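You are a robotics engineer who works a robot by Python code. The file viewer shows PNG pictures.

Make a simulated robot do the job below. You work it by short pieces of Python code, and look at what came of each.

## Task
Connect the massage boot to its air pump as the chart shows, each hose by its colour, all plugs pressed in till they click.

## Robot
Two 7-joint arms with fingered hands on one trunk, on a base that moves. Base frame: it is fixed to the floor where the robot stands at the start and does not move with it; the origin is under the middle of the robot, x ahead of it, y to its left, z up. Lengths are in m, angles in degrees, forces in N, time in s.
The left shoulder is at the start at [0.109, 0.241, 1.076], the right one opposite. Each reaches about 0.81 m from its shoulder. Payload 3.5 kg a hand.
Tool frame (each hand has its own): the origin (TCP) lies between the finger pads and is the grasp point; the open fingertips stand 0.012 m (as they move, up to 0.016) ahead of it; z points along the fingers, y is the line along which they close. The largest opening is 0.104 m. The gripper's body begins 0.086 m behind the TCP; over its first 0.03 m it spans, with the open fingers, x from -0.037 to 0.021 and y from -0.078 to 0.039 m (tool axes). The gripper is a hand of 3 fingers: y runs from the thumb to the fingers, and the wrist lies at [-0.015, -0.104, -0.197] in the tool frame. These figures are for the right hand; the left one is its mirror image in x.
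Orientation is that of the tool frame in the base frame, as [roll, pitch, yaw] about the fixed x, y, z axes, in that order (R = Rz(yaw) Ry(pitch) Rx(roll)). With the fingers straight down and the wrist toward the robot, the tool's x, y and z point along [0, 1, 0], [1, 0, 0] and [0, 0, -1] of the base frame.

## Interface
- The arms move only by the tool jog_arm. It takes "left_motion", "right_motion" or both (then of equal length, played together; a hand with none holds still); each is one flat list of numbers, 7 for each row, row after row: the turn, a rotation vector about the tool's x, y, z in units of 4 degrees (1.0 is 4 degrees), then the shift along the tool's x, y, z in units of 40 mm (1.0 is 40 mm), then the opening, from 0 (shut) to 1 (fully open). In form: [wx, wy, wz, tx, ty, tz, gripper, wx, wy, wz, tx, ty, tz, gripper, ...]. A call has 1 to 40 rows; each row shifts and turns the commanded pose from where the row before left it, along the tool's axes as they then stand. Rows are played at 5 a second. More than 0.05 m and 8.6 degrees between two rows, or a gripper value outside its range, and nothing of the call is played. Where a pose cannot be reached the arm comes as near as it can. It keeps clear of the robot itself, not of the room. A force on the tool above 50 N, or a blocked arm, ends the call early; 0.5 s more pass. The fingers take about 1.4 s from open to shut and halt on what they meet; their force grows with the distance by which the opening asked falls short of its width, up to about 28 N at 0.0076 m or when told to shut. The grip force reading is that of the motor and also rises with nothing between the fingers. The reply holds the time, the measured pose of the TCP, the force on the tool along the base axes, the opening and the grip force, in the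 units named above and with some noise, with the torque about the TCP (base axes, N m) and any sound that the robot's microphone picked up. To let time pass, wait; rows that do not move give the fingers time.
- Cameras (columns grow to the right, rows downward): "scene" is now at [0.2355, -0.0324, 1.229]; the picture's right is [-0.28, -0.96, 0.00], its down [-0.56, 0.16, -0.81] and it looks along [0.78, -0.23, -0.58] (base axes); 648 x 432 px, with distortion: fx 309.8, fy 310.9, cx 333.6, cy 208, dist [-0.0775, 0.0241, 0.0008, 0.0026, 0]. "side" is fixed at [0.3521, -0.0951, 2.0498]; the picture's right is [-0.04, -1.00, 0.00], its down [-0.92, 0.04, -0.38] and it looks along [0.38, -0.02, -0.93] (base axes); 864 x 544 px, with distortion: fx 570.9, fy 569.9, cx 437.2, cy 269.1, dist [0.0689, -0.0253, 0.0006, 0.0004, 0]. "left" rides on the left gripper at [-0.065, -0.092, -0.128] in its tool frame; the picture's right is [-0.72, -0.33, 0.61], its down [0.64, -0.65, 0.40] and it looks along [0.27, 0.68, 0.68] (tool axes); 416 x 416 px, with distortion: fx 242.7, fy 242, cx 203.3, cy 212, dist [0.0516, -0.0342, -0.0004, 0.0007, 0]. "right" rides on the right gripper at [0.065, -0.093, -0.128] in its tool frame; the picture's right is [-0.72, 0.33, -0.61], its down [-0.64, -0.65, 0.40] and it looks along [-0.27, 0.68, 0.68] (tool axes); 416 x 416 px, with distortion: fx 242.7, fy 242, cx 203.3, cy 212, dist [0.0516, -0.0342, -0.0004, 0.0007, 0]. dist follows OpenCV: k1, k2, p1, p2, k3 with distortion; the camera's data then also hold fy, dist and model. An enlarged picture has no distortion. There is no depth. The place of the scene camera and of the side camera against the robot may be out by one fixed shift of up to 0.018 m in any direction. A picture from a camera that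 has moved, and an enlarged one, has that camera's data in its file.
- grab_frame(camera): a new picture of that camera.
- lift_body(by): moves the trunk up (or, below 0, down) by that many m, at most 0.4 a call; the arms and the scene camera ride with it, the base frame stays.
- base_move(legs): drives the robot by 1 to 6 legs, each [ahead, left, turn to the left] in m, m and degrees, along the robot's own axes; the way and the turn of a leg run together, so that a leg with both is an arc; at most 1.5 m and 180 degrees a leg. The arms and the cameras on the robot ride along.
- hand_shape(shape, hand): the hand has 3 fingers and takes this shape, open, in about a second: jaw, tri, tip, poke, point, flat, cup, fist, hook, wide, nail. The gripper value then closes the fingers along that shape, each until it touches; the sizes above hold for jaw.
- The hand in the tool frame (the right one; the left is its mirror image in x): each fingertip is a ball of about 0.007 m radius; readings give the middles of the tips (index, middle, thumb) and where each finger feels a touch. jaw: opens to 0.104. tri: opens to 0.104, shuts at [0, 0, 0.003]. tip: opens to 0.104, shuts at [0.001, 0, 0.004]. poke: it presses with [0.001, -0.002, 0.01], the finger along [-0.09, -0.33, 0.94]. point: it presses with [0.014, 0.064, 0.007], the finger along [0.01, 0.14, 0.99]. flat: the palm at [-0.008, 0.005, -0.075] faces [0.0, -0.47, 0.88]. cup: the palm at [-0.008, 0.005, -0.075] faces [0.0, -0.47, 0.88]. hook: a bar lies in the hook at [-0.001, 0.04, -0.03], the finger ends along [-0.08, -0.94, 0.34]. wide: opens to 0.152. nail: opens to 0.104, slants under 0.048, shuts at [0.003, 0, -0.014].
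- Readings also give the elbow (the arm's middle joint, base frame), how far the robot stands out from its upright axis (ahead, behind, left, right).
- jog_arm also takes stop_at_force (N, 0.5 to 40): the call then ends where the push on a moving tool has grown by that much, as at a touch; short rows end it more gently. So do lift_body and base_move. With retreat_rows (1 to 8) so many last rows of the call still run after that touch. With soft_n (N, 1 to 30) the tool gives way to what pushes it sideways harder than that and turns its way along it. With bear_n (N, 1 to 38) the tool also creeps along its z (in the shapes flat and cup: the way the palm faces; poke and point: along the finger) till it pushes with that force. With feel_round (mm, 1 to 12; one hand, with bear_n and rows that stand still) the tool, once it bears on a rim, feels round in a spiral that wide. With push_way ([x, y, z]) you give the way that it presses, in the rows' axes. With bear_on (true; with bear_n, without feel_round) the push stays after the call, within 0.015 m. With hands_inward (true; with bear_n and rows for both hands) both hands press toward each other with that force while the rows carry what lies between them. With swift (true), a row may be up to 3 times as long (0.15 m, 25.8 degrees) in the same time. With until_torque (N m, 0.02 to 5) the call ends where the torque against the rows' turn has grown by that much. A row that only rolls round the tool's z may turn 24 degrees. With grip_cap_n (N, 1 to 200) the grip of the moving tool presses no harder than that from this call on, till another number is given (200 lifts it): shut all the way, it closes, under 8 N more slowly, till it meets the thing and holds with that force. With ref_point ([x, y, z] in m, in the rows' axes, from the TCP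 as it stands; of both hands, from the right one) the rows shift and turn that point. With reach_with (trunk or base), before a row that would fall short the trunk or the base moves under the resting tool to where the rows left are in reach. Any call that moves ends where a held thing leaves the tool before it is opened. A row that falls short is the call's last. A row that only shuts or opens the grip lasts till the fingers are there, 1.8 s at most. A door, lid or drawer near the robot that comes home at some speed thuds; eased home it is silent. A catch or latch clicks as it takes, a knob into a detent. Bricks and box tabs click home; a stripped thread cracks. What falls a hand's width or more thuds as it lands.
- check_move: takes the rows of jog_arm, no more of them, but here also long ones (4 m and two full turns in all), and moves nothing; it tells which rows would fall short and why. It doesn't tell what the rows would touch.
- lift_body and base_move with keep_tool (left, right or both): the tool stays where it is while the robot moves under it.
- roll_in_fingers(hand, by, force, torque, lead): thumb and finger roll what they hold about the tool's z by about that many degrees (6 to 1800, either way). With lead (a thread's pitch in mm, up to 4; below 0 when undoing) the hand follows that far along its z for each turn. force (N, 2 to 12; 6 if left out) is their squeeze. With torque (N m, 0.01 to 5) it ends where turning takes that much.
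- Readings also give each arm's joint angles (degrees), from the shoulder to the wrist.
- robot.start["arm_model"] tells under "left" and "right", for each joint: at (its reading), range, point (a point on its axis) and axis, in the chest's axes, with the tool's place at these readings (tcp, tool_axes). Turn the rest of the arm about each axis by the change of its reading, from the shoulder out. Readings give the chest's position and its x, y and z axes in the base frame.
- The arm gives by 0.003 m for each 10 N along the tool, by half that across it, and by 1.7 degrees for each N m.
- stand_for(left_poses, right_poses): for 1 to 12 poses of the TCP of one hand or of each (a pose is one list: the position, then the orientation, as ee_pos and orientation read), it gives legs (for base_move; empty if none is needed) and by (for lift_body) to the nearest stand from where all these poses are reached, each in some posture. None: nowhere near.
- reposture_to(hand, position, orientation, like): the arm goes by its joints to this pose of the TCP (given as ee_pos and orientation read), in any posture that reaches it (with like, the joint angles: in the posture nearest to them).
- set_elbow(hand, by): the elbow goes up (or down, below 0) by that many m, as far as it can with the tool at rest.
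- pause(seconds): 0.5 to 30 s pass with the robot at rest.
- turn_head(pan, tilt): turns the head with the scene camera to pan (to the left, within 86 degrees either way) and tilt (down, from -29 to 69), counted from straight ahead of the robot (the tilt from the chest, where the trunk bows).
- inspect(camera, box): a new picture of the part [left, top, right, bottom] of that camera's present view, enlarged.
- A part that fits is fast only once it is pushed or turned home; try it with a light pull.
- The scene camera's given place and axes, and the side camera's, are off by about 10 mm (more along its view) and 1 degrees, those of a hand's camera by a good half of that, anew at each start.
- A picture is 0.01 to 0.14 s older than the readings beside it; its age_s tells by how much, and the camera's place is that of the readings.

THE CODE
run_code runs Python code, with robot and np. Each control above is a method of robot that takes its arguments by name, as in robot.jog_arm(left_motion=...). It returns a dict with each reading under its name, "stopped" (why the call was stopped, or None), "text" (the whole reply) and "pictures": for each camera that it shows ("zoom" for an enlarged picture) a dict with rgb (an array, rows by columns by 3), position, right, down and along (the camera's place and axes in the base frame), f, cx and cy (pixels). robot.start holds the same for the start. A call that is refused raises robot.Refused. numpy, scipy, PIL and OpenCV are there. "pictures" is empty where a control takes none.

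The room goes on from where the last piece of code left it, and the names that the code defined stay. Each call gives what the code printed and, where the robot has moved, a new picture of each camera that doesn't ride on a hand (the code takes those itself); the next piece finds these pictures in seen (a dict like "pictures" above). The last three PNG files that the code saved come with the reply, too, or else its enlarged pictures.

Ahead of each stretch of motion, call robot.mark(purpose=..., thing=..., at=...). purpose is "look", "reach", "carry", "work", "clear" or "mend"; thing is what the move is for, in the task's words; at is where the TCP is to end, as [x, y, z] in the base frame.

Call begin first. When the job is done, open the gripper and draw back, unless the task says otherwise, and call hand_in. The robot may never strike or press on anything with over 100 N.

Request:
begin()

```text
The code runs in /workdir/runs/start0.
clock: 0.0
left_ee_pos: [0.5057, -0.0211, 1.2769]
left_orientation: [179.9, 0.0, 90.0]
left_contact_force: [0.3, 0.5, 0.0]
left_ft_torque: [0.01, 0.0, 0.01]
left_grip_width: 0.1037
left_grasp_force: 0.1
left_shape: jaw
left_fingertips: [[-0.0055, 0.0586, 0.0035], [0.0101, 0.0595, 0.0041], [0.0004, -0.0595, 0.0021]]
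left_joint angles: [144.5, -7.2, -58.3, 48.6, 70.4, -115.2, 52.2]
left_elbow: [0.3255, 0.1758, 1.2762]
right_ee_pos: [0.3664, -0.2987, 1.2287]
right_orientation: [-179.9, 0.0, 90.0]
right_contact_force: [0.1, -0.6, 0.2]
right_ft_torque: [-0.02, 0.05, 0.01]
right_grip_width: 0.1034
right_grasp_force: 0.0
right_shape: jaw
right_fingertips: [[0.0061, 0.058, 0.0029], [-0.0102, 0.0582, 0.0045], [-0.0001, -0.0598, 0.0015]]
right_joint angles: [160.0, 61.2, -76.4, 107.6, 109.1, -115.2, 51.8]
right_elbow: [0.1982, -0.4891, 1.2212]
trunk travel left (down, up): [-0.175, 0.579]
robot x, y, heading: [0.0012, 0.0007, 0.1]
stands out: [0.583, 0.24, 0.299, 0.561]
chest position: [0.0887, 0.0006, 1.081]
chest axes: [[0.9685, 0.0, -0.2489], [0.0, 1.0, 0.0], [0.2489, 0.0, 0.9685]]
head pan, tilt: [-16.4, 35.5]
at 0 s; pictures: scene, side
```

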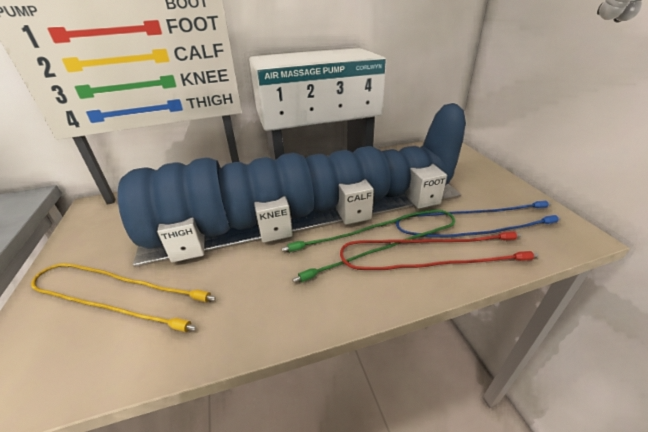

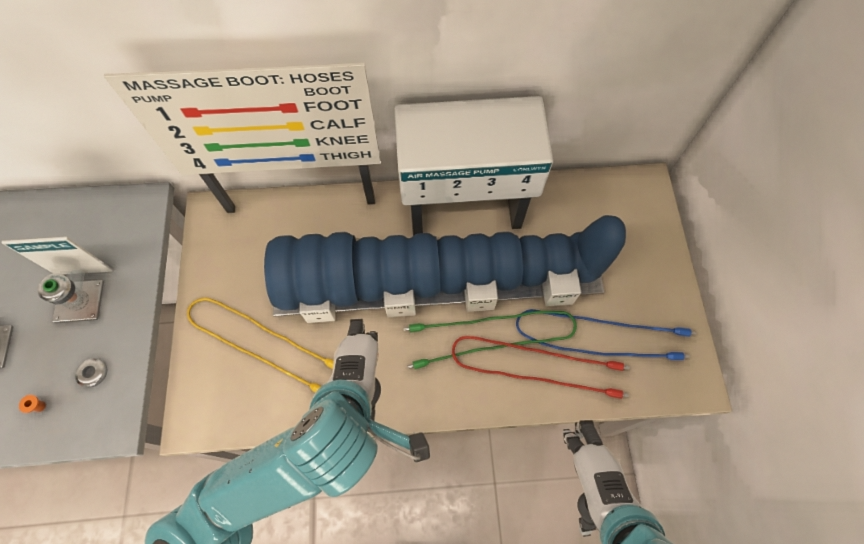

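```python
import json
print(robot.start.keys())
print(robot.start['arm_model'])
for k,p in robot.start['pictures'].items():
    print(k,{a:b for a,b in p.items() if a!='rgb'})
from PIL import Image
def save(p,n): Image.fromarray(p['rgb']).save(n)
r=robot.inspect(camera='side',box=[390,280,710,420]); save(r['pictures']['zoom'],'a.png'); print({a:b for a,b in r['pictures']['zoom'].items() if a!='rgb'}, r['pictures']['zoom']['rgb'].shape)
r=robot.inspect(camera='scene',box=[270,150,570,300]); save(r['pictures']['zoom'],'b.png')
r=robot.inspect(camera='scene',box=[240,40,400,140]); save(r['pictures']['zoom'],'c.png')
```

```text
dict_keys(['stopped', 'text', 'clock', 'left_ee_pos', 'left_orientation', 'left_contact_force', 'left_ft_torque', 'left_grip_width', 'left_grasp_force', 'left_shape', 'left_fingertips', 'left_joint angles', 'left_elbow', 'right_ee_pos', 'right_orientation', 'right_contact_force', 'right_ft_torque', 'right_grip_width', 'right_grasp_force', 'right_shape', 'right_fingertips', 'right_joint angles', 'right_elbow', 'trunk travel left (down, up)', 'robot x, y, heading', 'stands out', 'chest position', 'chest axes', 'head pan, tilt', 'pictures', 'arm_model'])
{'left': {'at': [144.52, -7.19, -58.3, 48.56, 70.44, -115.17, 52.24], 'range': [[-66.0, 170.0], [-23.0, 147.0], [-147.0, 147.0], [2.0, 144.0], [-164.0, 164.0], [-115.0, 115.0], [-172.0, 172.0]], 'point': [[0.02, 0.1735, 0.0], [0.02, 0.2405, 0.0], [0.0721, 0.2292, 0.0731], [0.1796, 0.1785, 0.2499], [0.2026, 0.1281, 0.3254], [0.2052, -0.0074, 0.4576], [0.2482, -0.0073, 0.4233]], 'axis': [[0.0, -1.0, 0.0], [-0.8143, 0.0, 0.5804], [-0.5758, 0.1252, -0.8079], [0.6547, -0.5213, -0.5474], [-0.014, 0.7157, -0.6983], [-0.4929, -0.6126, -0.6179], [-0.7814, -0.0006, 0.624]], 'slides': [False, False, False, False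, False, False, False], 'tcp': [0.3554, -0.0223, 0.2925], 'tool_axes': [[-0.0007, 1.0, 0.0002], [0.9686, 0.0006, 0.2485], [0.2485, 0.0003, -0.9686]]}, 'right': {'at': [160.02, 61.24, -76.38, 107.63, 109.11, -115.17, 51.79], 'range': [[-66.0, 170.0], [-23.0, 147.0], [-147.0, 147.0], [2.0, 144.0], [-164.0, 164.0], [-115.0, 115.0], [-172.0, 172.0]], 'point': [[0.02, -0.1735, 0.0], [0.02, -0.2405, 0.0], [0.0349, -0.3198, 0.0409], [0.0716, -0.4915, 0.1617], [0.0782, -0.4481, 0.2444], [0.0814, -0.3134, 0.3774], [0.1244, -0.3134, 0.3431]], 'axis': [[0.0, -1.0, 0.0], [0.9398, 0.0, -0.3417], [0.1644, -0.8766, 0.4522], [-0.9839, -0.1133, 0.1381], [0.0168, 0.7112, 0.7028], [0.4901, -0.6185, 0.6142], [0.7816, 0.0, -0.6237]], 'slides': [False, False, False, False, False, False, False], 'tcp': [0.2316, -0.2983, 0.2124], 'tool_axes': [[0.0, 1.0, 0.0], [0.9685, 0.0, 0.2489], [0.2489, 0.0, -0.9685]]}}
scene {'position': array([ 0.2355, -0.0324,  1.229 ]), 'right': array([-0.2826, -0.9592,  0.    ]), 'down': array([-0.5574,  0.1642, -0.8139]), 'along': array([ 0.7807, -0.23  , -0.5811]), 'f': 309.8, 'cx': 333.6, 'cy': 208.0, 'fy': 310.9, 'dist': array([-0.0775,  0.0241,  0.0008,  0.0026,  0.    ]), 'model': 'radial', 'age_s': 0.035}
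right {'position': array([ 0.2749, -0.2322,  1.3576]), 'right': array([ 0.3258, -0.7187,  0.6143]), 'down': array([-0.6517, -0.6414, -0.4048]), 'along': array([ 0.685 , -0.2684, -0.6774]), 'f': 242.7, 'cx': 203.3, 'cy': 212.0, 'fy': 242.0, 'dist': array([ 0.0516, -0.0342, -0.0004,  0.0007,  0.    ]), 'model': 'radial', 'age_s': 0.026}
left {'position': array([ 0.4139, -0.0875,  1.4024]), 'right': array([-0.3267, -0.719 , -0.6135]), 'down': array([-0.653 ,  0.641 , -0.4034]), 'along': array([ 0.6833,  0.2688, -0.6789]), 'f': 242.7, 'cx': 203.3, 'cy': 212.0, 'fy': 242.0, 'dist': array([ 0.0516, -0.0342, -0.0004,  0.0007,  0.    ]), 'model': 'radial', 'age_s': 0.034}
side {'position': array([ 0.3521, -0.0951,  2.0498]), 'right': array([-0.0437, -0.999 ,  0.    ]), 'down': array([-0.9246,  0.0405, -0.3788]), 'along': array([ 0.3785, -0.0166, -0.9255]), 'f': 570.9, 'cx': 437.2, 'cy': 269.1, 'fy': 569.9, 'dist': array([ 0.0689, -0.0253,  0.0006,  0.0004,  0.    ]), 'model': 'radial', 'age_s': 0.026}
{'position': array([ 0.3521, -0.0951,  2.0498]), 'right': array([-0.0437, -0.999 ,  0.    ]), 'down': array([-0.9246,  0.0405, -0.3788]), 'along': array([ 0.3785, -0.0166, -0.9255]), 'f': 1560.9, 'cx': 128.9, 'cy': 51.8, 'age_s': 0.026} (544, 864, 3)
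at 0 s; pictures: a.png, b.png, c.png
```

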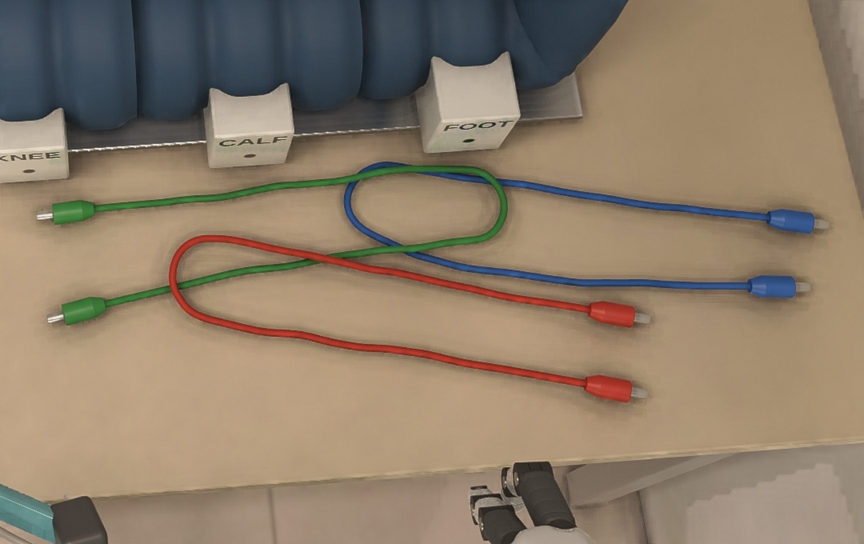

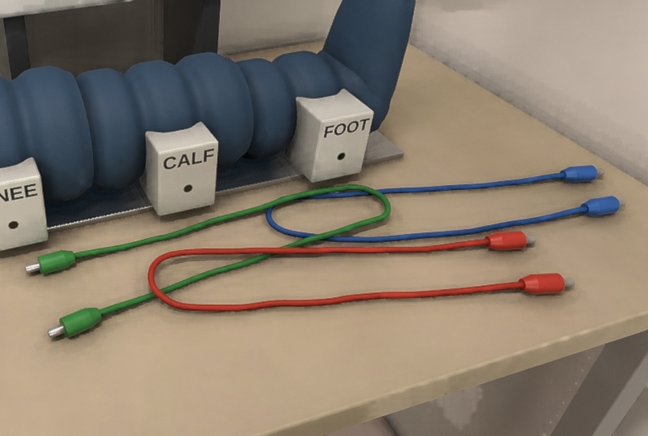

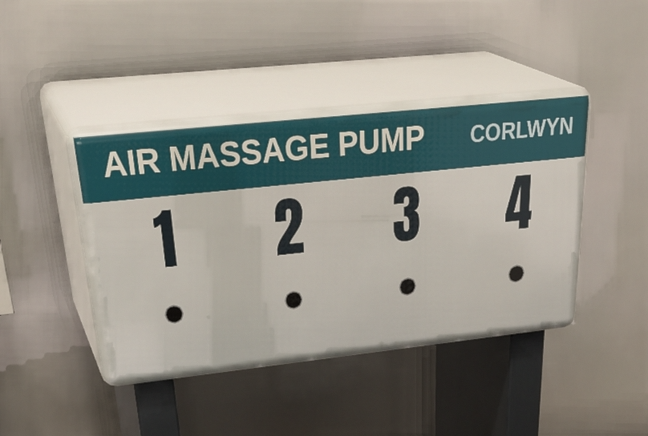

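```python
r=robot.inspect(camera='side',box=[100,55,400,190]); save(r['pictures']['zoom'],'a.png')
r=robot.grab_frame(camera='left'); save(r['pictures']['left'],'b.png')
r=robot.grab_frame(camera='right'); save(r['pictures']['right'],'c.png')
```

```text
at 0 s; pictures: a.png, b.png, c.png
```

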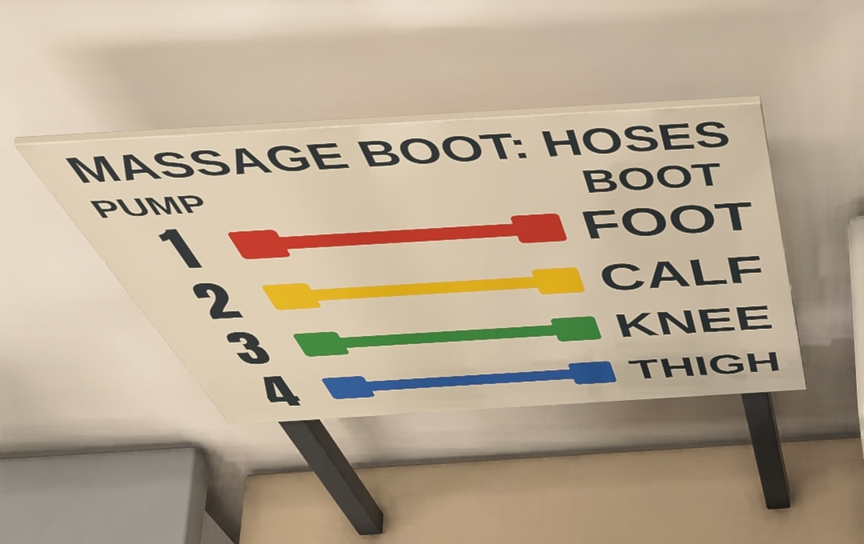

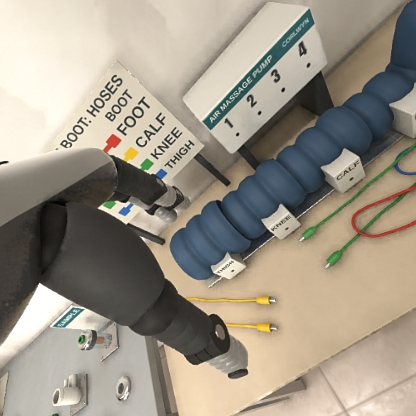

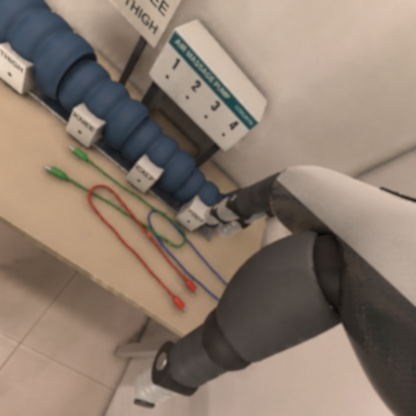

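```python
import cv2
from scipy.spatial.transform import Rotation as Rot
Z={}
def zoom(cam,box,name,fn=None):
    r=robot.inspect(camera=cam,box=box); p=r['pictures']['zoom']; Z[name]=p
    if fn: save(p,fn)
    return p
def ray(p,u,v):
    fx=p['f']; fy=p.get('fy',fx)
    if 'dist' in p and p['dist'] is not None:
        K=np.array([[fx,0,p['cx']],[0,fy,p['cy']],[0,0,1.]])
        x,y=cv2.undistortPoints(np.array([[[u,v]]],float),K,np.array(p['dist'],float))[0,0]
    else: x,y=(u-p['cx'])/fx,(v-p['cy'])/fy
    d=x*np.array(p['right'])+y*np.array(p['down'])+np.array(p['along'])
    return np.array(p['position']),d/np.linalg.norm(d)
def proj(p,X):
    d=np.array(X)-p['position']; c=np.array([d@p['right'],d@p['down'],d@p['along']])
    fx=p['f']; fy=p.get('fy',fx)
    if 'dist' in p and p['dist'] is not None:
        K=np.array([[fx,0,p['cx']],[0,fy,p['cy']],[0,0,1.]])
        return cv2.projectPoints(c[None],np.zeros(3),np.zeros(3),K,np.array(p['dist'],float))[0][0,0]
    return np.array([p['cx']+fx*c[0]/c[2],p['cy']+fy*c[1]/c[2]])
def tri(rays):
    A=np.zeros((3,3));b=np.zeros(3)
    for o,d in rays:
        M=np.eye(3)-np.outer(d,d);A+=M;b+=M@o
    X=np.linalg.solve(A,b)
    return X,[round(float(np.linalg.norm(np.cross(X-o,d))),4) for o,d in rays]
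def onz(p,u,v,z):
    o,d=ray(p,u,v); return o+d*(z-o[2])/d[2]
zoom('side',[390,120,560,227],'s_pump','a.png')
zoom('side',[280,260,430,354],'s_b1','b.png')
zoom('side',[450,250,600,344],'s_b2','c.png')
```

```text
at 0 s; pictures: a.png, b.png, c.png
```

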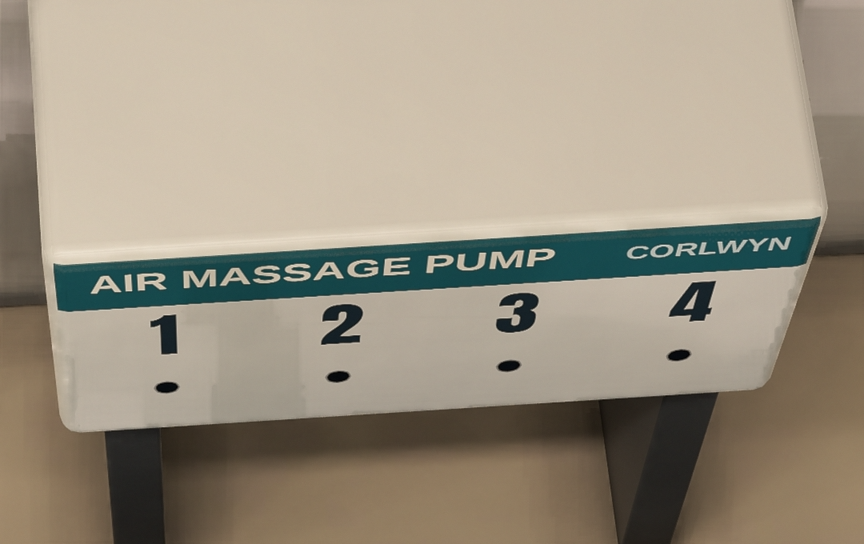

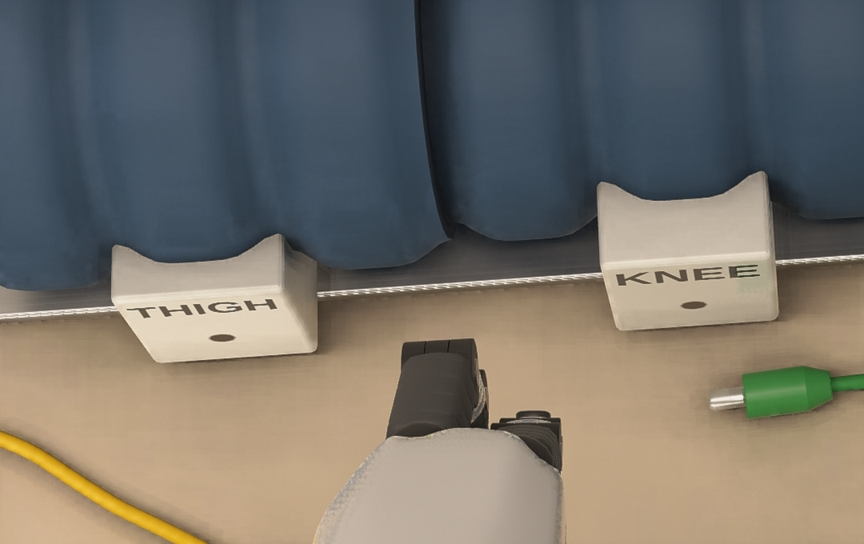

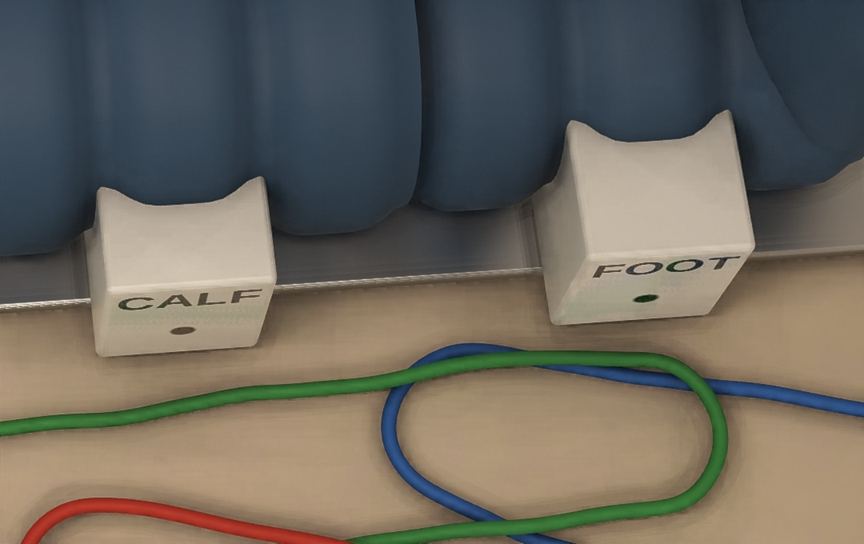

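```python
zoom('scene',[240,40,400,146],'c_pump','a.png')
zoom('scene',[150,190,330,310],'c_b1','b.png')
zoom('scene',[320,150,470,250],'c_b2','c.png')
```

```text
at 0 s; pictures: a.png, b.png, c.png
```

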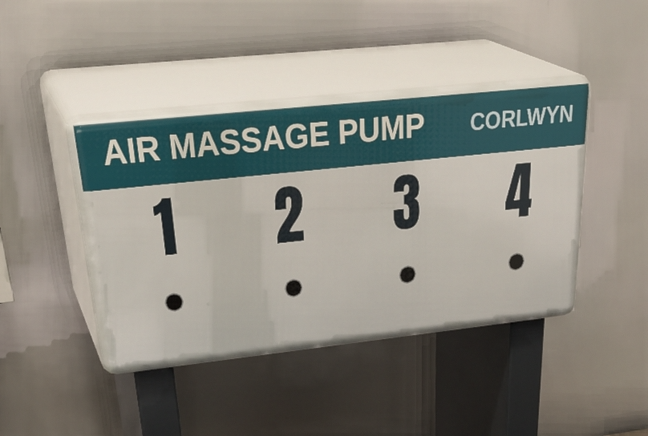

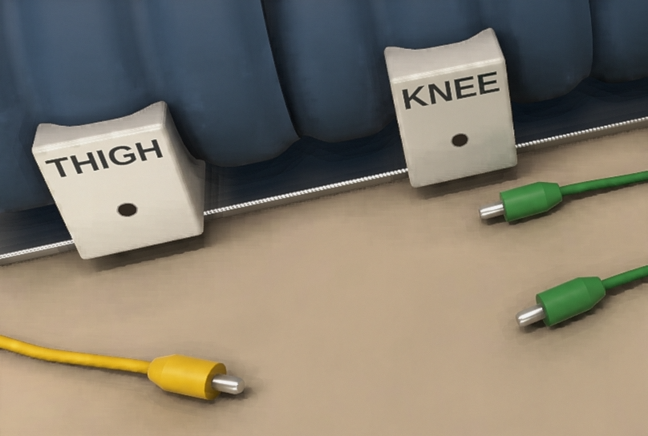

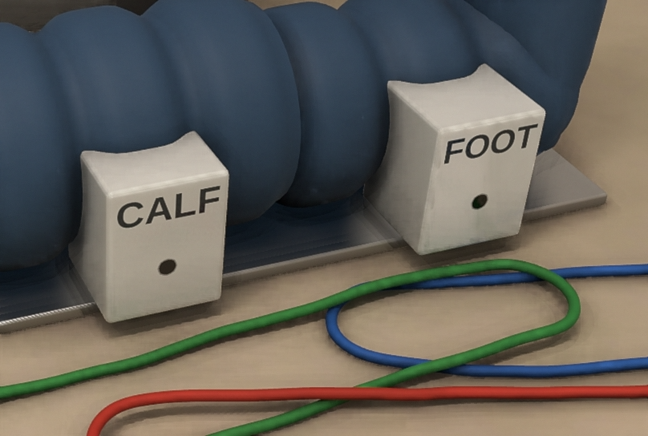

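```python
zoom('left',[200,20,340,160],'l_pump','a.png')
zoom('left',[200,190,350,340],'l_b1','b.png')
zoom('left',[286,90,416,220],'l_b2','c.png')
```

```text
at 0 s; pictures: a.png, b.png, c.png
```

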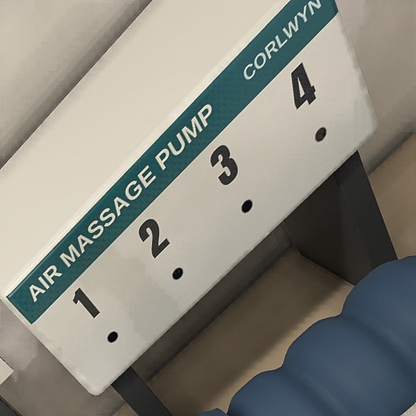

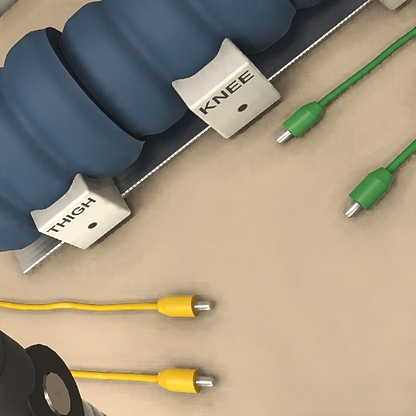

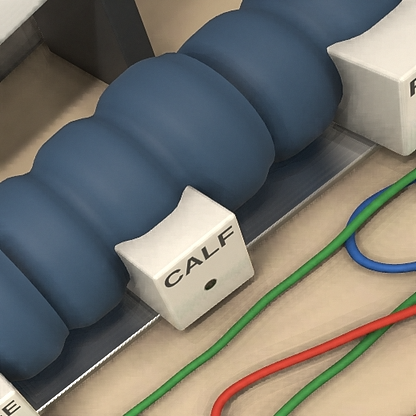

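```python
zoom('right',[150,40,270,160],'r_pump','a.png')
zoom('right',[0,50,140,190],'r_b1','b.png')
zoom('right',[100,160,260,320],'r_b2','c.png')
```

```text
at 0 s; pictures: a.png, b.png, c.png
```

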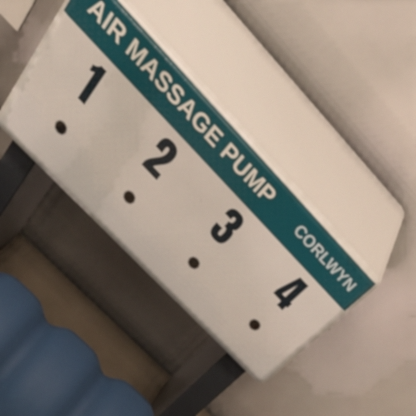

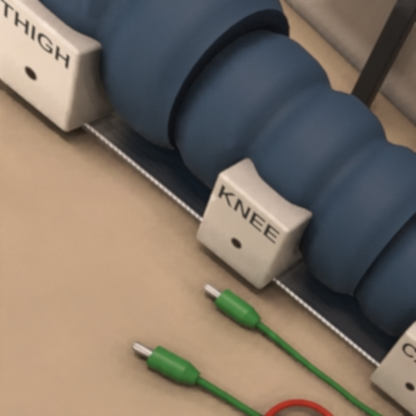

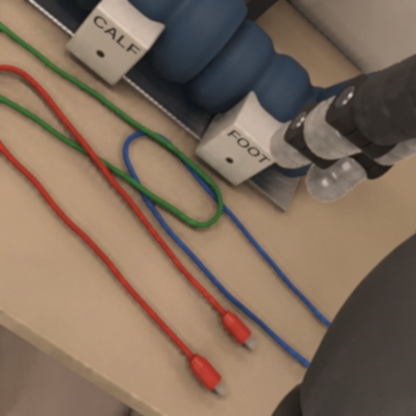

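```python
zoom('side',[590,310,720,410],'s_p1','a.png')
zoom('scene',[480,185,580,275],'c_p1','b.png')
zoom('scene',[130,270,250,350],'c_p2','c.png')
def blob(p,u,v,r=12):
    g=p['rgb'].astype(float).mean(2)
    u0,v0=int(round(u)),int(round(v))
    w=g[max(v0-r,0):v0+r+1,max(u0-r,0):u0+r+1]
    bg=np.percentile(w,75); mn=w.min()
    m=np.clip((bg-w)/(bg-mn),0,1); m=np.clip((m-0.25)/0.5,0,1)
    from scipy import ndimage as ni
    lab,n=ni.label(m>0)
    yy,xx=np.mgrid[:w.shape[0],:w.shape[1]]
    yy=yy+max(v0-r,0); xx=xx+max(u0-r,0)
    best=min(range(1,n+1),key=lambda i:(xx[lab==i].mean()-u)**2+(yy[lab==i].mean()-v)**2)
    m=m*(lab==best)
    return np.array([(m*xx).sum()/m.sum(),(m*yy).sum()/m.sum()])
obs={'P1':[('s_pump',167,387),('c_pump',174,302),('l_pump',112,337),('r_pump',61,128)],
'P2':[('s_pump',338,376),('c_pump',293,288),('l_pump',177,274),('r_pump',129,197)],
'P3':[('s_pump',508,366),('c_pump',407,274),('l_pump',247,206),('r_pump',193,263)],
'P4':[('s_pump',679,355),('c_pump',516,261),('l_pump',320,134),('r_pump',254,325)],
'THIGH':[('s_b1',222,338),('c_b1',127,210),('l_b1',93,225),('r_b1',30,73)],
'KNEE':[('s_b1',693,305),('c_b1',459,140),('l_b1',242,107),('r_b1',236,242)],
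'CALF':[('s_b2',182,330),('c_b2',167,267),('l_b2',210,284),('r_b2',101,54)],
'FOOT':[('s_b2',645,298),('c_b2',479,201),('r_b2',229,160)]}
OB={}
for k,l in obs.items():
    OB[k]=[(n,*blob(Z[n],u,v,r=16 if n[0] in 'sc' else 9)) for n,u,v in l]
    print(k,tri([ray(Z[n],u,v) for n,u,v in OB[k]]),[(n,round(u,1),round(v,1)) for n,u,v in OB[k]])
```

```text
P1 (array([ 0.9477839 , -0.1052163 ,  0.99572695]), [0.0146, 0.0108, 0.0068, 0.0054]) [('s_pump', np.float64(166.4), np.float64(387.0)), ('c_pump', np.float64(173.7), np.float64(301.8)), ('l_pump', np.float64(112.2), np.float64(336.6)), ('r_pump', np.float64(60.4), np.float64(127.1))]
P2 (array([ 0.94753563, -0.17709207,  0.99721732]), [0.0159, 0.0102, 0.0069, 0.0055]) [('s_pump', np.float64(337.7), np.float64(376.2)), ('c_pump', np.float64(293.2), np.float64(287.6)), ('l_pump', np.float64(177.3), np.float64(273.2)), ('r_pump', np.float64(128.8), np.float64(196.8))]
P3 (array([ 0.94711215, -0.24849895,  0.99881628]), [0.017, 0.0096, 0.0071, 0.0059]) [('s_pump', np.float64(508.4), np.float64(365.5)), ('c_pump', np.float64(407.1), np.float64(274.1)), ('l_pump', np.float64(246.5), np.float64(205.9)), ('r_pump', np.float64(193.3), np.float64(262.4))]
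P4 (array([ 0.9465819 , -0.31943391,  1.00048611]), [0.0181, 0.0088, 0.0073, 0.0066]) [('s_pump', np.float64(678.5), np.float64(354.8)), ('c_pump', np.float64(515.8), np.float64(261.3)), ('l_pump', np.float64(320.3), np.float64(134.0)), ('r_pump', np.float64(254.1), np.float64(324.3))]
THIGH (array([0.74778723, 0.14589661, 0.81225435]), [0.0091, 0.0154, 0.0035, 0.0096]) [('s_b1', np.float64(221.8), np.float64(337.6)), ('c_b1', np.float64(126.9), np.float64(209.4)), ('l_b1', np.float64(92.0), np.float64(225.1)), ('r_b1', np.float64(30.2), np.float64(73.0))]
KNEE (array([ 0.74803694, -0.04304137,  0.81840403]), [0.014, 0.0148, 0.0027, 0.0084]) [('s_b1', np.float64(693.3), np.float64(304.8)), ('c_b1', np.float64(459.4), np.float64(139.7)), ('l_b1', np.float64(242.1), np.float64(107.4)), ('r_b1', np.float64(235.9), np.float64(242.9))]
CALF (array([ 0.74660611, -0.2281262 ,  0.82676488]), [0.018, 0.0127, 0.0037, 0.0085]) [('s_b2', np.float64(182.4), np.float64(330.2)), ('c_b2', np.float64(166.9), np.float64(266.6)), ('l_b2', np.float64(210.0), np.float64(284.1)), ('r_b2', np.float64(100.0), np.float64(53.4))]
FOOT (array([ 0.74676885, -0.40785525,  0.83293212]), [0.0193, 0.0122, 0.0106]) [('s_b2', np.float64(645.4), np.float64(298.1)), ('c_b2', np.float64(479.1), np.float64(201.3)), ('r_b2', np.float64(229.0), np.float64(160.0))]
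at 0 s; pictures: a.png, b.png, c.png
```

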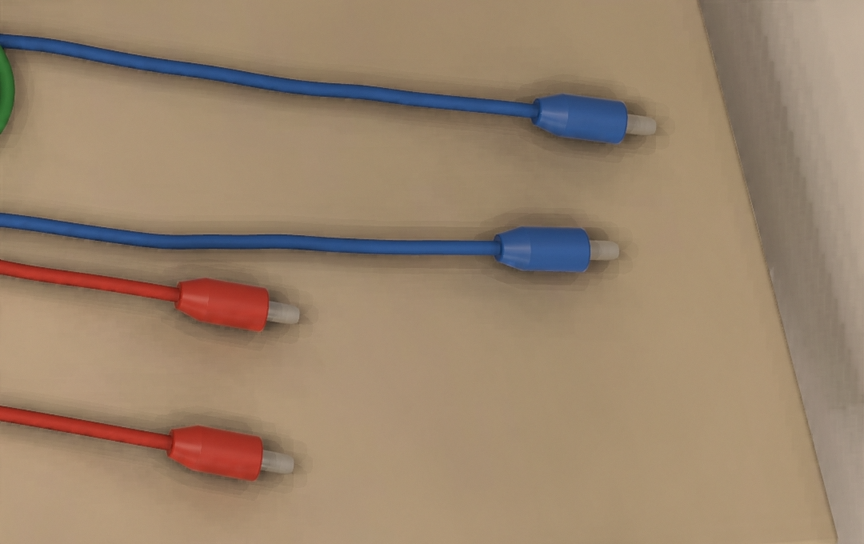

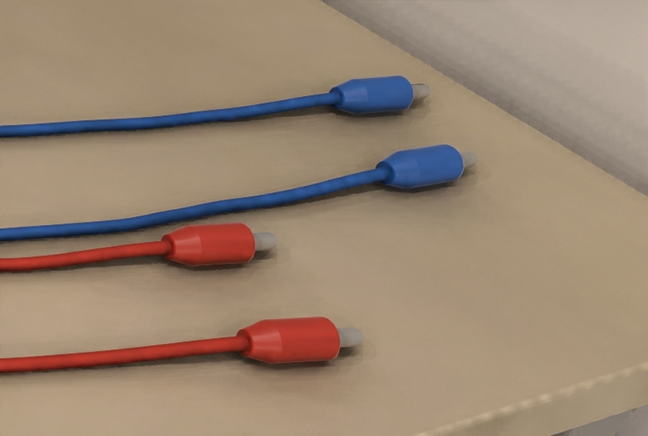

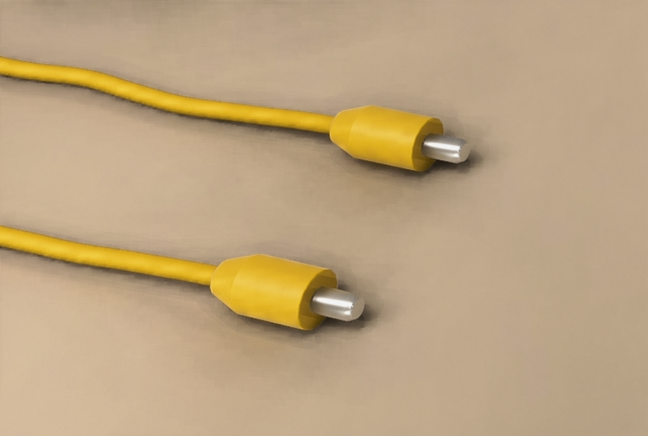

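```python
from scipy.optimize import least_squares
np.set_printoptions(precision=4,suppress=True,linewidth=150)
zoom('side',[395,310,475,380],'s_g','a.png')
PO={'B1t':[('s_p1',656,126),('c_p1',428,90)],'B1r':[('s_p1',535,111),('c_p1',333,97)],
'B2t':[('s_p1',618,250),('c_p1',474,159)],'B2r':[('s_p1',498,248),('c_p1',381,175)],
'R1t':[('s_p1',299,316),('c_p1',274,241),('r_b2',252,347)],'R1r':[('s_p1',178,294),('c_p1',167,248),('r_b2',224,314)],
'R2t':[('s_p1',294,464),('c_p1',358,336),('r_b2',222,394)],'R2r':[('s_p1',171,443),('c_p1',243,343),('r_b2',193,356)],
'Y1t':[('c_p2',465,152),('l_b1',213,305)],'Y1r':[('c_p2',338,126),('l_b1',159,307)],
'Y2t':[('c_p2',358,307),('l_b1',214,382)],'Y2r':[('c_p2',218,276),('l_b1',159,378)],
'G1t':[('l_b1',279,141),('c_b1',482,214),('s_b1',711,401),('r_b1',207,288)],'G1r':[('l_b1',320,105),('c_b1',559,191),('s_b1',831,384),('r_b1',259,325)],
'G2t':[('l_b1',348,214),('c_b1',521,320),('r_b1',136,347)],'G2r':[('l_b1',388,171),('c_b1',600,286),('r_b1',197,379)]}
ALL=dict(OB);ALL.update(PO)
def corr(p,e):
    # e: rotvec (cam axes) , shift (cam axes)
    A=np.array([p['right'],p['down'],p['along']]).T
    U,_,Vt=np.linalg.svd(A);A=U@Vt
    B=A@Rot.from_rotvec(e[:3]).as_matrix()
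    q=dict(p);q['right'],q['down'],q['along']=B.T;q['position']=p['position']+A@e[3:6]
    return q
cams='sclr'
names=list(ALL)
X0=np.array([tri([ray(Z[n],u,v) for n,u,v in ALL[k]])[0] for k in names])
def res(x):
    E={c:x[6*i:6*i+6] for i,c in enumerate(cams)}
    X=dict(zip(names,x[24:].reshape(-1,3)))
    r=[]
    for k in names:
        for n,u,v in ALL[k]:
            r+=list((proj(corr(Z[n],E[n[0]]),X[k])-[u,v])/(0.7 if k in OB else 2.0))
    for c in cams:
        s=(0.012,0.012) if c in 'sc' else (0.006,0.004)
        r+=list(E[c][:3]/s[0])+list(E[c][3:]/s[1])
    zs=np.array([X[k][2] for k in ['P1','P2','P3','P4']]);r+=list((zs-zs.mean())/0.0003)
    zs=np.array([X[k][2] for k in PO]);r+=list((zs-zs.mean())/0.001)
    return np.array(r)
s=least_squares(res,np.r_[np.zeros(24),X0.ravel()],x_scale=0.01)
E={c:s.x[6*i:6*i+6] for i,c in enumerate(cams)}
X=dict(zip(names,s.x[24:].reshape(-1,3)))
print(s.cost,len(s.fun))
for c in cams: print(c,np.degrees(E[c][:3]),E[c][3:])
cov=np.linalg.inv(s.jac.T@s.jac);sd=np.sqrt(np.diag(cov))[24:].reshape(-1,3)
for k,d in zip(names,sd): print(k,X[k],d)
for k in ['R1','R2','B1','B2','G1','G2','Y1','Y2']:
    d=X[k+'t']-X[k+'r'];print(k,np.linalg.norm(d),np.degrees(np.arctan2(d[1],d[0])))
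```

```text
10.853941738033223 190
s [-0.3192  0.4427  0.4164] [ 0.0085  0.0066 -0.012 ]
c [-0.027  -0.29    0.9997] [-0.0043 -0.     -0.0093]
l [-0.3222  0.1467 -0.2932] [ 0.0031  0.0025 -0.0004]
r [0.0357 0.1872 0.1862] [ 0.0015 -0.0041  0.0023]
P1 [ 0.9297 -0.1088  1.0066] [0.0096 0.0037 0.0071]
P2 [ 0.9311 -0.1794  1.0066] [0.0096 0.0037 0.0071]
P3 [ 0.9326 -0.2501  1.0066] [0.0097 0.004  0.0071]
P4 [ 0.9341 -0.3207  1.0066] [0.0097 0.0045 0.0071]
THIGH [0.7277 0.1344 0.837 ] [0.007  0.0055 0.0094]
KNEE [ 0.7315 -0.0473  0.837 ] [0.007  0.0037 0.0094]
CALF [ 0.7352 -0.229   0.837 ] [0.007  0.0036 0.0094]
FOOT [ 0.7389 -0.4106  0.837 ] [0.0072 0.0053 0.0094]
B1t [ 0.6607 -0.7089  0.8031] [0.0066 0.0094 0.0099]
B1r [ 0.6703 -0.6594  0.8029] [0.0066 0.0087 0.0099]
B2t [ 0.6095 -0.6817  0.8028] [0.0059 0.009  0.0099]
B2r [ 0.6136 -0.6321  0.8023] [0.0059 0.0083 0.0099]
R1t [ 0.5895 -0.5458  0.8029] [0.0055 0.0071 0.0099]
R1r [ 0.6009 -0.4983  0.8026] [0.0056 0.0064 0.0099]
R2t [ 0.5305 -0.5331  0.8028] [0.0048 0.0069 0.0098]
R2r [ 0.5416 -0.4854  0.8029] [0.0049 0.0062 0.0098]
Y1t [0.6155 0.0808 0.8028] [0.0057 0.0049 0.0099]
Y1r [0.6404 0.1237 0.8029] [0.006  0.0054 0.0099]
Y2t [0.5639 0.112  0.8029] [0.0051 0.0052 0.0099]
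Y2r [0.5892 0.1555 0.8027] [0.0054 0.0058 0.0099]
G1t [ 0.7023 -0.0518  0.8026] [0.0067 0.0037 0.0099]
G1r [ 0.707  -0.0993  0.8028] [0.0067 0.0035 0.0099]
G2t [ 0.6157 -0.0588  0.8028] [0.0056 0.0036 0.0098]
G2r [ 0.6262 -0.1041  0.8028] [0.0057 0.0034 0.0098]
R1 0.04886402200630784 -103.45997682521148
R2 0.04896596624699335 -103.17856704776824
B1 0.05033460237440109 -100.95306614262407
B2 0.04975422310936605 -94.73643399736946
G1 0.047701915787005694 95.574962310915
G2 0.04651598820490533 103.04794849829565
Y1 0.049591400309515976 -120.21134551787438
Y2 0.050311681213760714 -120.13600141492539
at 0 s; pictures: a.png
```

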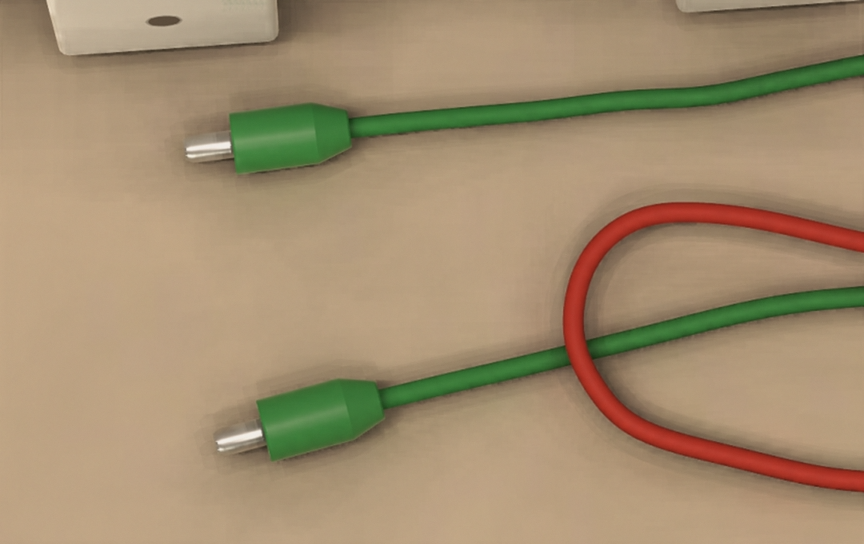

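```python
S0=corr(robot.start['pictures']['side'],E['s']);C0=corr(robot.start['pictures']['scene'],E['c'])
ZC={n:corr(p,E[n[0]]) for n,p in Z.items()}
zt=0.794
for uv in [(160,455),(731,412),(667,163),(188,193)]: print('table',onz(S0,*uv,zt))
for uv in [(629,251),(200,395)]: print('table c',onz(C0,*uv,zt))
for uv in [(455,320),(490,375),(524,430)]: print('wall floor',onz(C0,*uv,0))
for uv in [(628,440),(640,490)]: print('wall floor s',onz(S0,*uv,0))
print('leg',onz(C0,492,403,0))
def onplane(p,u,v,P,n):
    o,d=ray(p,u,v);return o+d*((P-o)@n)/(d@n)
nx=np.array([np.cos(np.radians(1.18)),np.sin(np.radians(1.18)),0])
for uv in [(74,127),(588,85),(108,372),(572,313)]: print('pump face',onplane(ZC['c_pump'],*uv,X['P1'],nx))
for uv in [(393,80),(504,57),(413,187),(516,165)]: print('knee face',onplane(ZC['c_b1'],*uv,X['KNEE'],nx))
# hose lengths
paths={'Y':[(331,365),(300,347),(270,331),(240,313),(215,301),(202,298),(192,303),(189,313),(193,323),(215,338),(250,353),(280,370),(311,386)],
'R':[(608,363),(560,355),(520,345),(490,340),(465,337),(456,343),(454,355),(462,366),(490,371),(530,379),(570,386),(607,391)],
'G':[(424,326),(460,323),(500,317),(540,312),(565,312),(575,319),(576,329),(567,337),(530,342),(490,347),(460,354),(428,361)],
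'B':[(675,330),(640,326),(600,319),(560,312),(535,310),(521,315),(517,325),(524,335),(550,345),(590,353),(630,355),(667,355)]}
for k,l in paths.items():
    P=np.array([onz(S0,*uv,0.798) for uv in l]);print(k,np.linalg.norm(np.diff(P,axis=0),axis=1).sum(),P[5])
# plug dims
p=ZC['s_g'] if 's_g' in ZC else None
for a in [(216,443),(265,431),(347,409),(383,398),(258,401),(272,460),(235,426),(240,450)]: print(a,onz(p,*a,0.803))
print(tri([ray(ZC['s_b1'],600,183),ray(ZC['c_b1'],386,47)]),tri([ray(ZC['s_b1'],765,172),ray(ZC['c_b1'],492,28)]))
print('toe',tri([ray(S0,610,222),ray(C0,452,105)]))
print('pump top',tri([ray(S0,396,105),ray(C0,249,58)]),tri([ray(S0,542,97),ray(C0,359,49)]))
```

```text
table [0.4644 0.4594 0.794 ]
table [ 0.4883 -0.7446  0.794 ]
table [ 1.1115 -0.7372  0.794 ]
table [1.0856 0.4719 0.794 ]
table c [ 0.484 -0.737  0.794]
table c [0.4598 0.1037 0.794 ]
wall floor [ 0.8761 -0.7781  0.    ]
wall floor [ 0.6144 -0.7643  0.    ]
wall floor [ 0.4166 -0.7502  0.    ]
wall floor s [ 0.5025 -0.7767  0.    ]
wall floor s [ 0.344 -0.786  0.   ]
leg [ 0.5253 -0.703   0.    ]
pump face [ 0.9288 -0.0679  1.1027]
pump face [ 0.9349 -0.3609  1.1026]
pump face [ 0.9288 -0.0661  0.9705]
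pump face [ 0.9349 -0.3615  0.9694]
knee face [ 0.7308 -0.017   0.8876]
knee face [ 0.7321 -0.0791  0.8887]
knee face [ 0.7308 -0.0162  0.8091]
knee face [ 0.7321 -0.0783  0.8088]
Y 0.7331766464600478 [0.8042 0.4094 0.798 ]
R 0.7234600271115514 [ 0.6656 -0.1686  0.798 ]
G 0.7262059978093981 [ 0.7083 -0.4445  0.798 ]
B 0.7240845124693946 [ 0.724  -0.3224  0.798 ]
(216, 443) [ 0.6159 -0.057   0.803 ]
(265, 431) [ 0.6186 -0.071   0.803 ]
(347, 409) [ 0.6237 -0.0946  0.803 ]
(383, 398) [ 0.6263 -0.105   0.803 ]
(258, 401) [ 0.6273 -0.0694  0.803 ]
(272, 460) [ 0.6102 -0.0727  0.803 ]
(235, 426) [ 0.6205 -0.0626  0.803 ]
(240, 450) [ 0.6135 -0.0637  0.803 ]
(array([ 0.765 , -0.0161,  0.8876]), [0.0001, 0.0001]) (array([ 0.7664, -0.078 ,  0.8871]), [0.0001, 0.0001])
toe (array([ 0.8444, -0.4916,  1.0105]), [0.0055, 0.0055])
pump top (array([ 1.0888, -0.0622,  1.1028]), [0.0014, 0.0014]) (array([ 1.0931, -0.3585,  1.1038]), [0.0029, 0.0029])
at 0 s; pictures: none, as the robot has not moved
```

```python
AM=robot.start['arm_model']
def fk(side,q,full=False):
    m=AM[side];R=np.eye(3);t=np.zeros(3);pts=[];axs=[]
    for i in range(7):
        a=np.array(m['axis'][i]);a=a/np.linalg.norm(a);p=np.array(m['point'][i])
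        pts.append(R@p+t);axs.append(R@a)
        Ri=Rot.from_rotvec(a*np.radians(q[i]-m['at'][i])).as_matrix()
        t=R@(p-Ri@p)+t;R=R@Ri
    T=np.array(m['tool_axes']).T
    U,_,Vt=np.linalg.svd(T);T=U@Vt
    P=R@np.array(m['tcp'])+t
    if full: return P,R@T,np.array(pts),np.array(axs)
    return P,R@T
def rpy(R): return list(Rot.from_matrix(R).as_euler('xyz',degrees=True))
def Rof(o): return Rot.from_euler('xyz',o,degrees=True).as_matrix()
st=robot.start
Cp=np.array(st['chest position']);CR=np.array(st['chest axes']).T
for s_ in ['left','right']:
    P,R,pts,axs=fk(s_,st[s_+'_joint angles'],True);print(CR@P+Cp,rpy(CR@R),(CR@pts.T).T+Cp)
def toolR(side,az,th,roll=0):
    a=np.array([np.cos(np.radians(az)),np.sin(np.radians(az)),0]);up=np.array([0,0,1.])
    c,s=np.cos(np.radians(th)),np.sin(np.radians(th))
    z=-up*c+a*s;x=(-a*c-up*s)*(1 if side=='right' else -1)
    R=np.array([x,np.cross(z,x),z]).T
    return Rot.from_rotvec(a*np.radians(roll)).as_matrix()@R
def adir(az): return np.array([np.cos(np.radians(az)),np.sin(np.radians(az)),0])
AZ={k:np.degrees(np.arctan2(*(X[k+'t']-X[k+'r'])[[1,0]])) for k in ['R1','R2','B1','B2','G1','G2','Y1','Y2']}
def pick(side,k,th): return X[k+'t']-adir(AZ[k])*0.03, toolR(side,AZ[k],th)
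def ins(side,k,th,roll=0): return X[k]-nx*0.016, toolR(side,1.18,th,roll)
def PL(pr): return [float(v) for v in list(pr[0])+rpy(pr[1])]
for th in [15,25,40]:
    print(th)
    for nm,l in {'red':[pick('right','R1',th),ins('right','FOOT',th),pick('right','R2',th),ins('right','P1',th)],
             'blue':[pick('right','B1',th),ins('right','P4',th),pick('right','B2',th),ins('right','THIGH',th)],
             'yel':[pick('right','Y1',th),ins('right','CALF',th),pick('right','Y2',th),ins('right','P2',th)],
             'P1':[ins('right','P1',th)],'P4':[ins('right','P4',th)]}.items():
        r=robot.stand_for(right_poses=[PL(x) for x in l]);print(nm,r['text'])
    r=robot.stand_for(left_poses=[PL(x) for x in [pick('left','G1',th),ins('left','KNEE',th),pick('left','G2',th),ins('left','P3',th)]]);print('green',r['text'])
```

```text
[ 0.5057 -0.0217  1.2757] [np.float64(-179.98748643650316), np.float64(-0.09596800983510692), np.float64(90.00905111532683)] [[ 0.1081  0.1741  1.076 ]
 [ 0.1081  0.2411  1.076 ]
 [ 0.1767  0.2298  1.1338]
 [ 0.3249  0.179   1.2782]
 [ 0.3659  0.1286  1.3456]
 [ 0.4013 -0.007   1.4729]
 [ 0.4344 -0.0068  1.429 ]]
[ 0.366  -0.2977  1.229 ] [np.float64(-179.9476394213312), np.float64(0.02563284055143543), np.float64(89.97436122390155)] [[ 0.1081 -0.1729  1.076 ]
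 [ 0.1081 -0.2399  1.076 ]
 [ 0.1327 -0.3192  1.112 ]
 [ 0.1985 -0.4908  1.2199]
 [ 0.2255 -0.4474  1.2983]
 [ 0.2618 -0.3126  1.4263]
 [ 0.2948 -0.3127  1.3823]]
15
red legs: [[0.3, 0.0, 0.0], [0.0, 0.0, 15.0]]
by: 0.0
blue legs: [[0.3, -0.075, 0.0], [0.0, 0.0, 15.0]]
by: 0.0
yel legs: [[0.225, -0.075, 0.0], [0.0, 0.0, 30.0]]
by: 0.0
P1 legs: [[0.3, 0.0, 0.0], [0.0, 0.0, 15.0]]
by: 0.0
P4 legs: [[0.3, -0.075, 0.0], [0.0, 0.0, 15.0]]
by: 0.0
green legs: [[0.3, -0.225, 0.0], [0.0, 0.0, -15.0]]
by: 0.1
25
red legs: [[0.3, 0.075, 0.0]]
by: 0.0
blue legs: [[0.3, -0.075, 0.0]]
by: 0.0
yel legs: [[0.3, 0.075, 0.0], [0.0, 0.0, 15.0]]
by: 0.0
P1 legs: [[0.3, 0.0, 0.0]]
by: 0.0
P4 legs: [[0.3, -0.15, 0.0]]
by: 0.0
green legs: [[0.3, -0.15, 0.0], [0.0, 0.0, -15.0]]
by: 0.1
40
red legs: [[0.225, 0.075, 0.0]]
by: 0.0
blue legs: [[0.3, 0.0, 0.0]]
by: 0.0
yel legs: [[0.225, 0.075, 0.0], [0.0, 0.0, 15.0]]
by: 0.0
P1 legs: [[0.3, 0.0, 0.0]]
by: 0.0
P4 legs: [[0.3, 0.0, 0.0]]
by: 0.0
green legs: [[0.3, -0.225, 0.0]]
by: 0.1
at 0 s; pictures: scene, side
```

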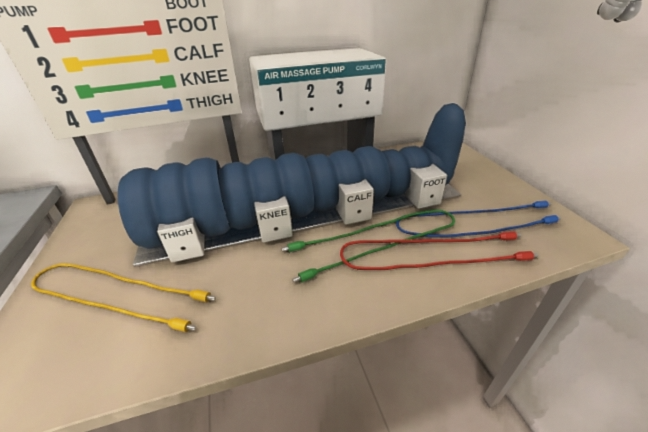

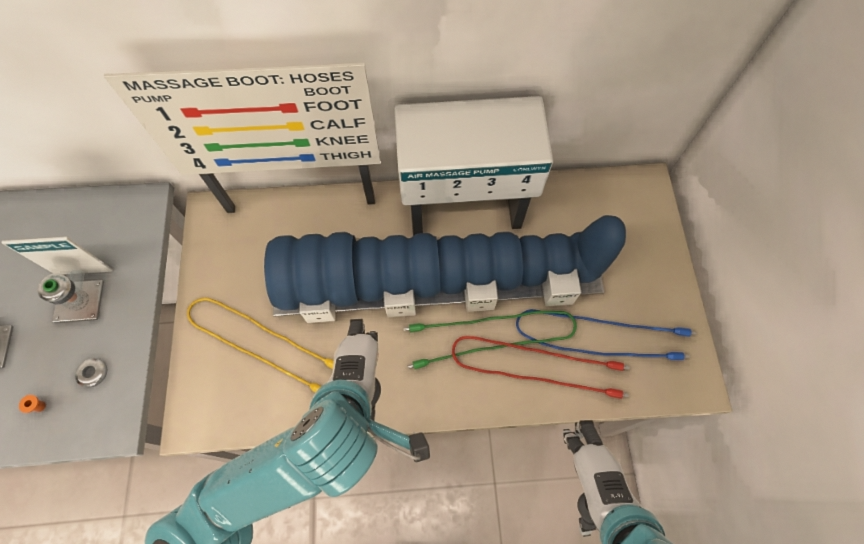

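```python
robot.mark(purpose='look',thing='room between robot and table',at=list(st['right_ee_pos']))
r=robot.turn_head(pan=-16,tilt=66)
print(r['text'])
```

```text
clock: 1.4
left_ee_pos: [0.5057, -0.0211, 1.2769]
left_orientation: [179.9, 0.0, 90.0]
left_contact_force: [-0.7, 0.3, 0.0]
left_ft_torque: [0.04, -0.02, 0.01]
left_grip_width: 0.1037
left_grasp_force: 0.1
left_shape: jaw
left_fingertips: [[-0.0055, 0.0586, 0.0035], [0.0101, 0.0595, 0.0041], [0.0004, -0.0595, 0.0021]]
left_joint angles: [144.5, -7.2, -58.3, 48.6, 70.4, -115.2, 52.2]
left_elbow: [0.3255, 0.1758, 1.2762]
right_ee_pos: [0.3664, -0.2987, 1.2287]
right_orientation: [-179.9, 0.0, 90.0]
right_contact_force: [-0.6, 0.1, 0.6]
right_ft_torque: [-0.02, -0.01, 0.02]
right_grip_width: 0.1034
right_grasp_force: 0.1
right_shape: jaw
right_fingertips: [[0.0061, 0.058, 0.0029], [-0.0102, 0.0582, 0.0045], [-0.0001, -0.0598, 0.0015]]
right_joint angles: [160.0, 61.2, -76.4, 107.6, 109.1, -115.2, 51.8]
right_elbow: [0.1982, -0.4891, 1.2212]
trunk travel left (down, up): [-0.175, 0.579]
robot x, y, heading: [0.0012, 0.0007, 0.1]
stands out: [0.583, 0.24, 0.299, 0.561]
chest position: [0.0887, 0.0006, 1.081]
chest axes: [[0.9685, 0.0, -0.2489], [0.0, 1.0, 0.0], [0.2489, 0.0, 0.9685]]
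head pan, tilt: [-16.0, 66.0]
at 1 s; pictures: scene, side
```

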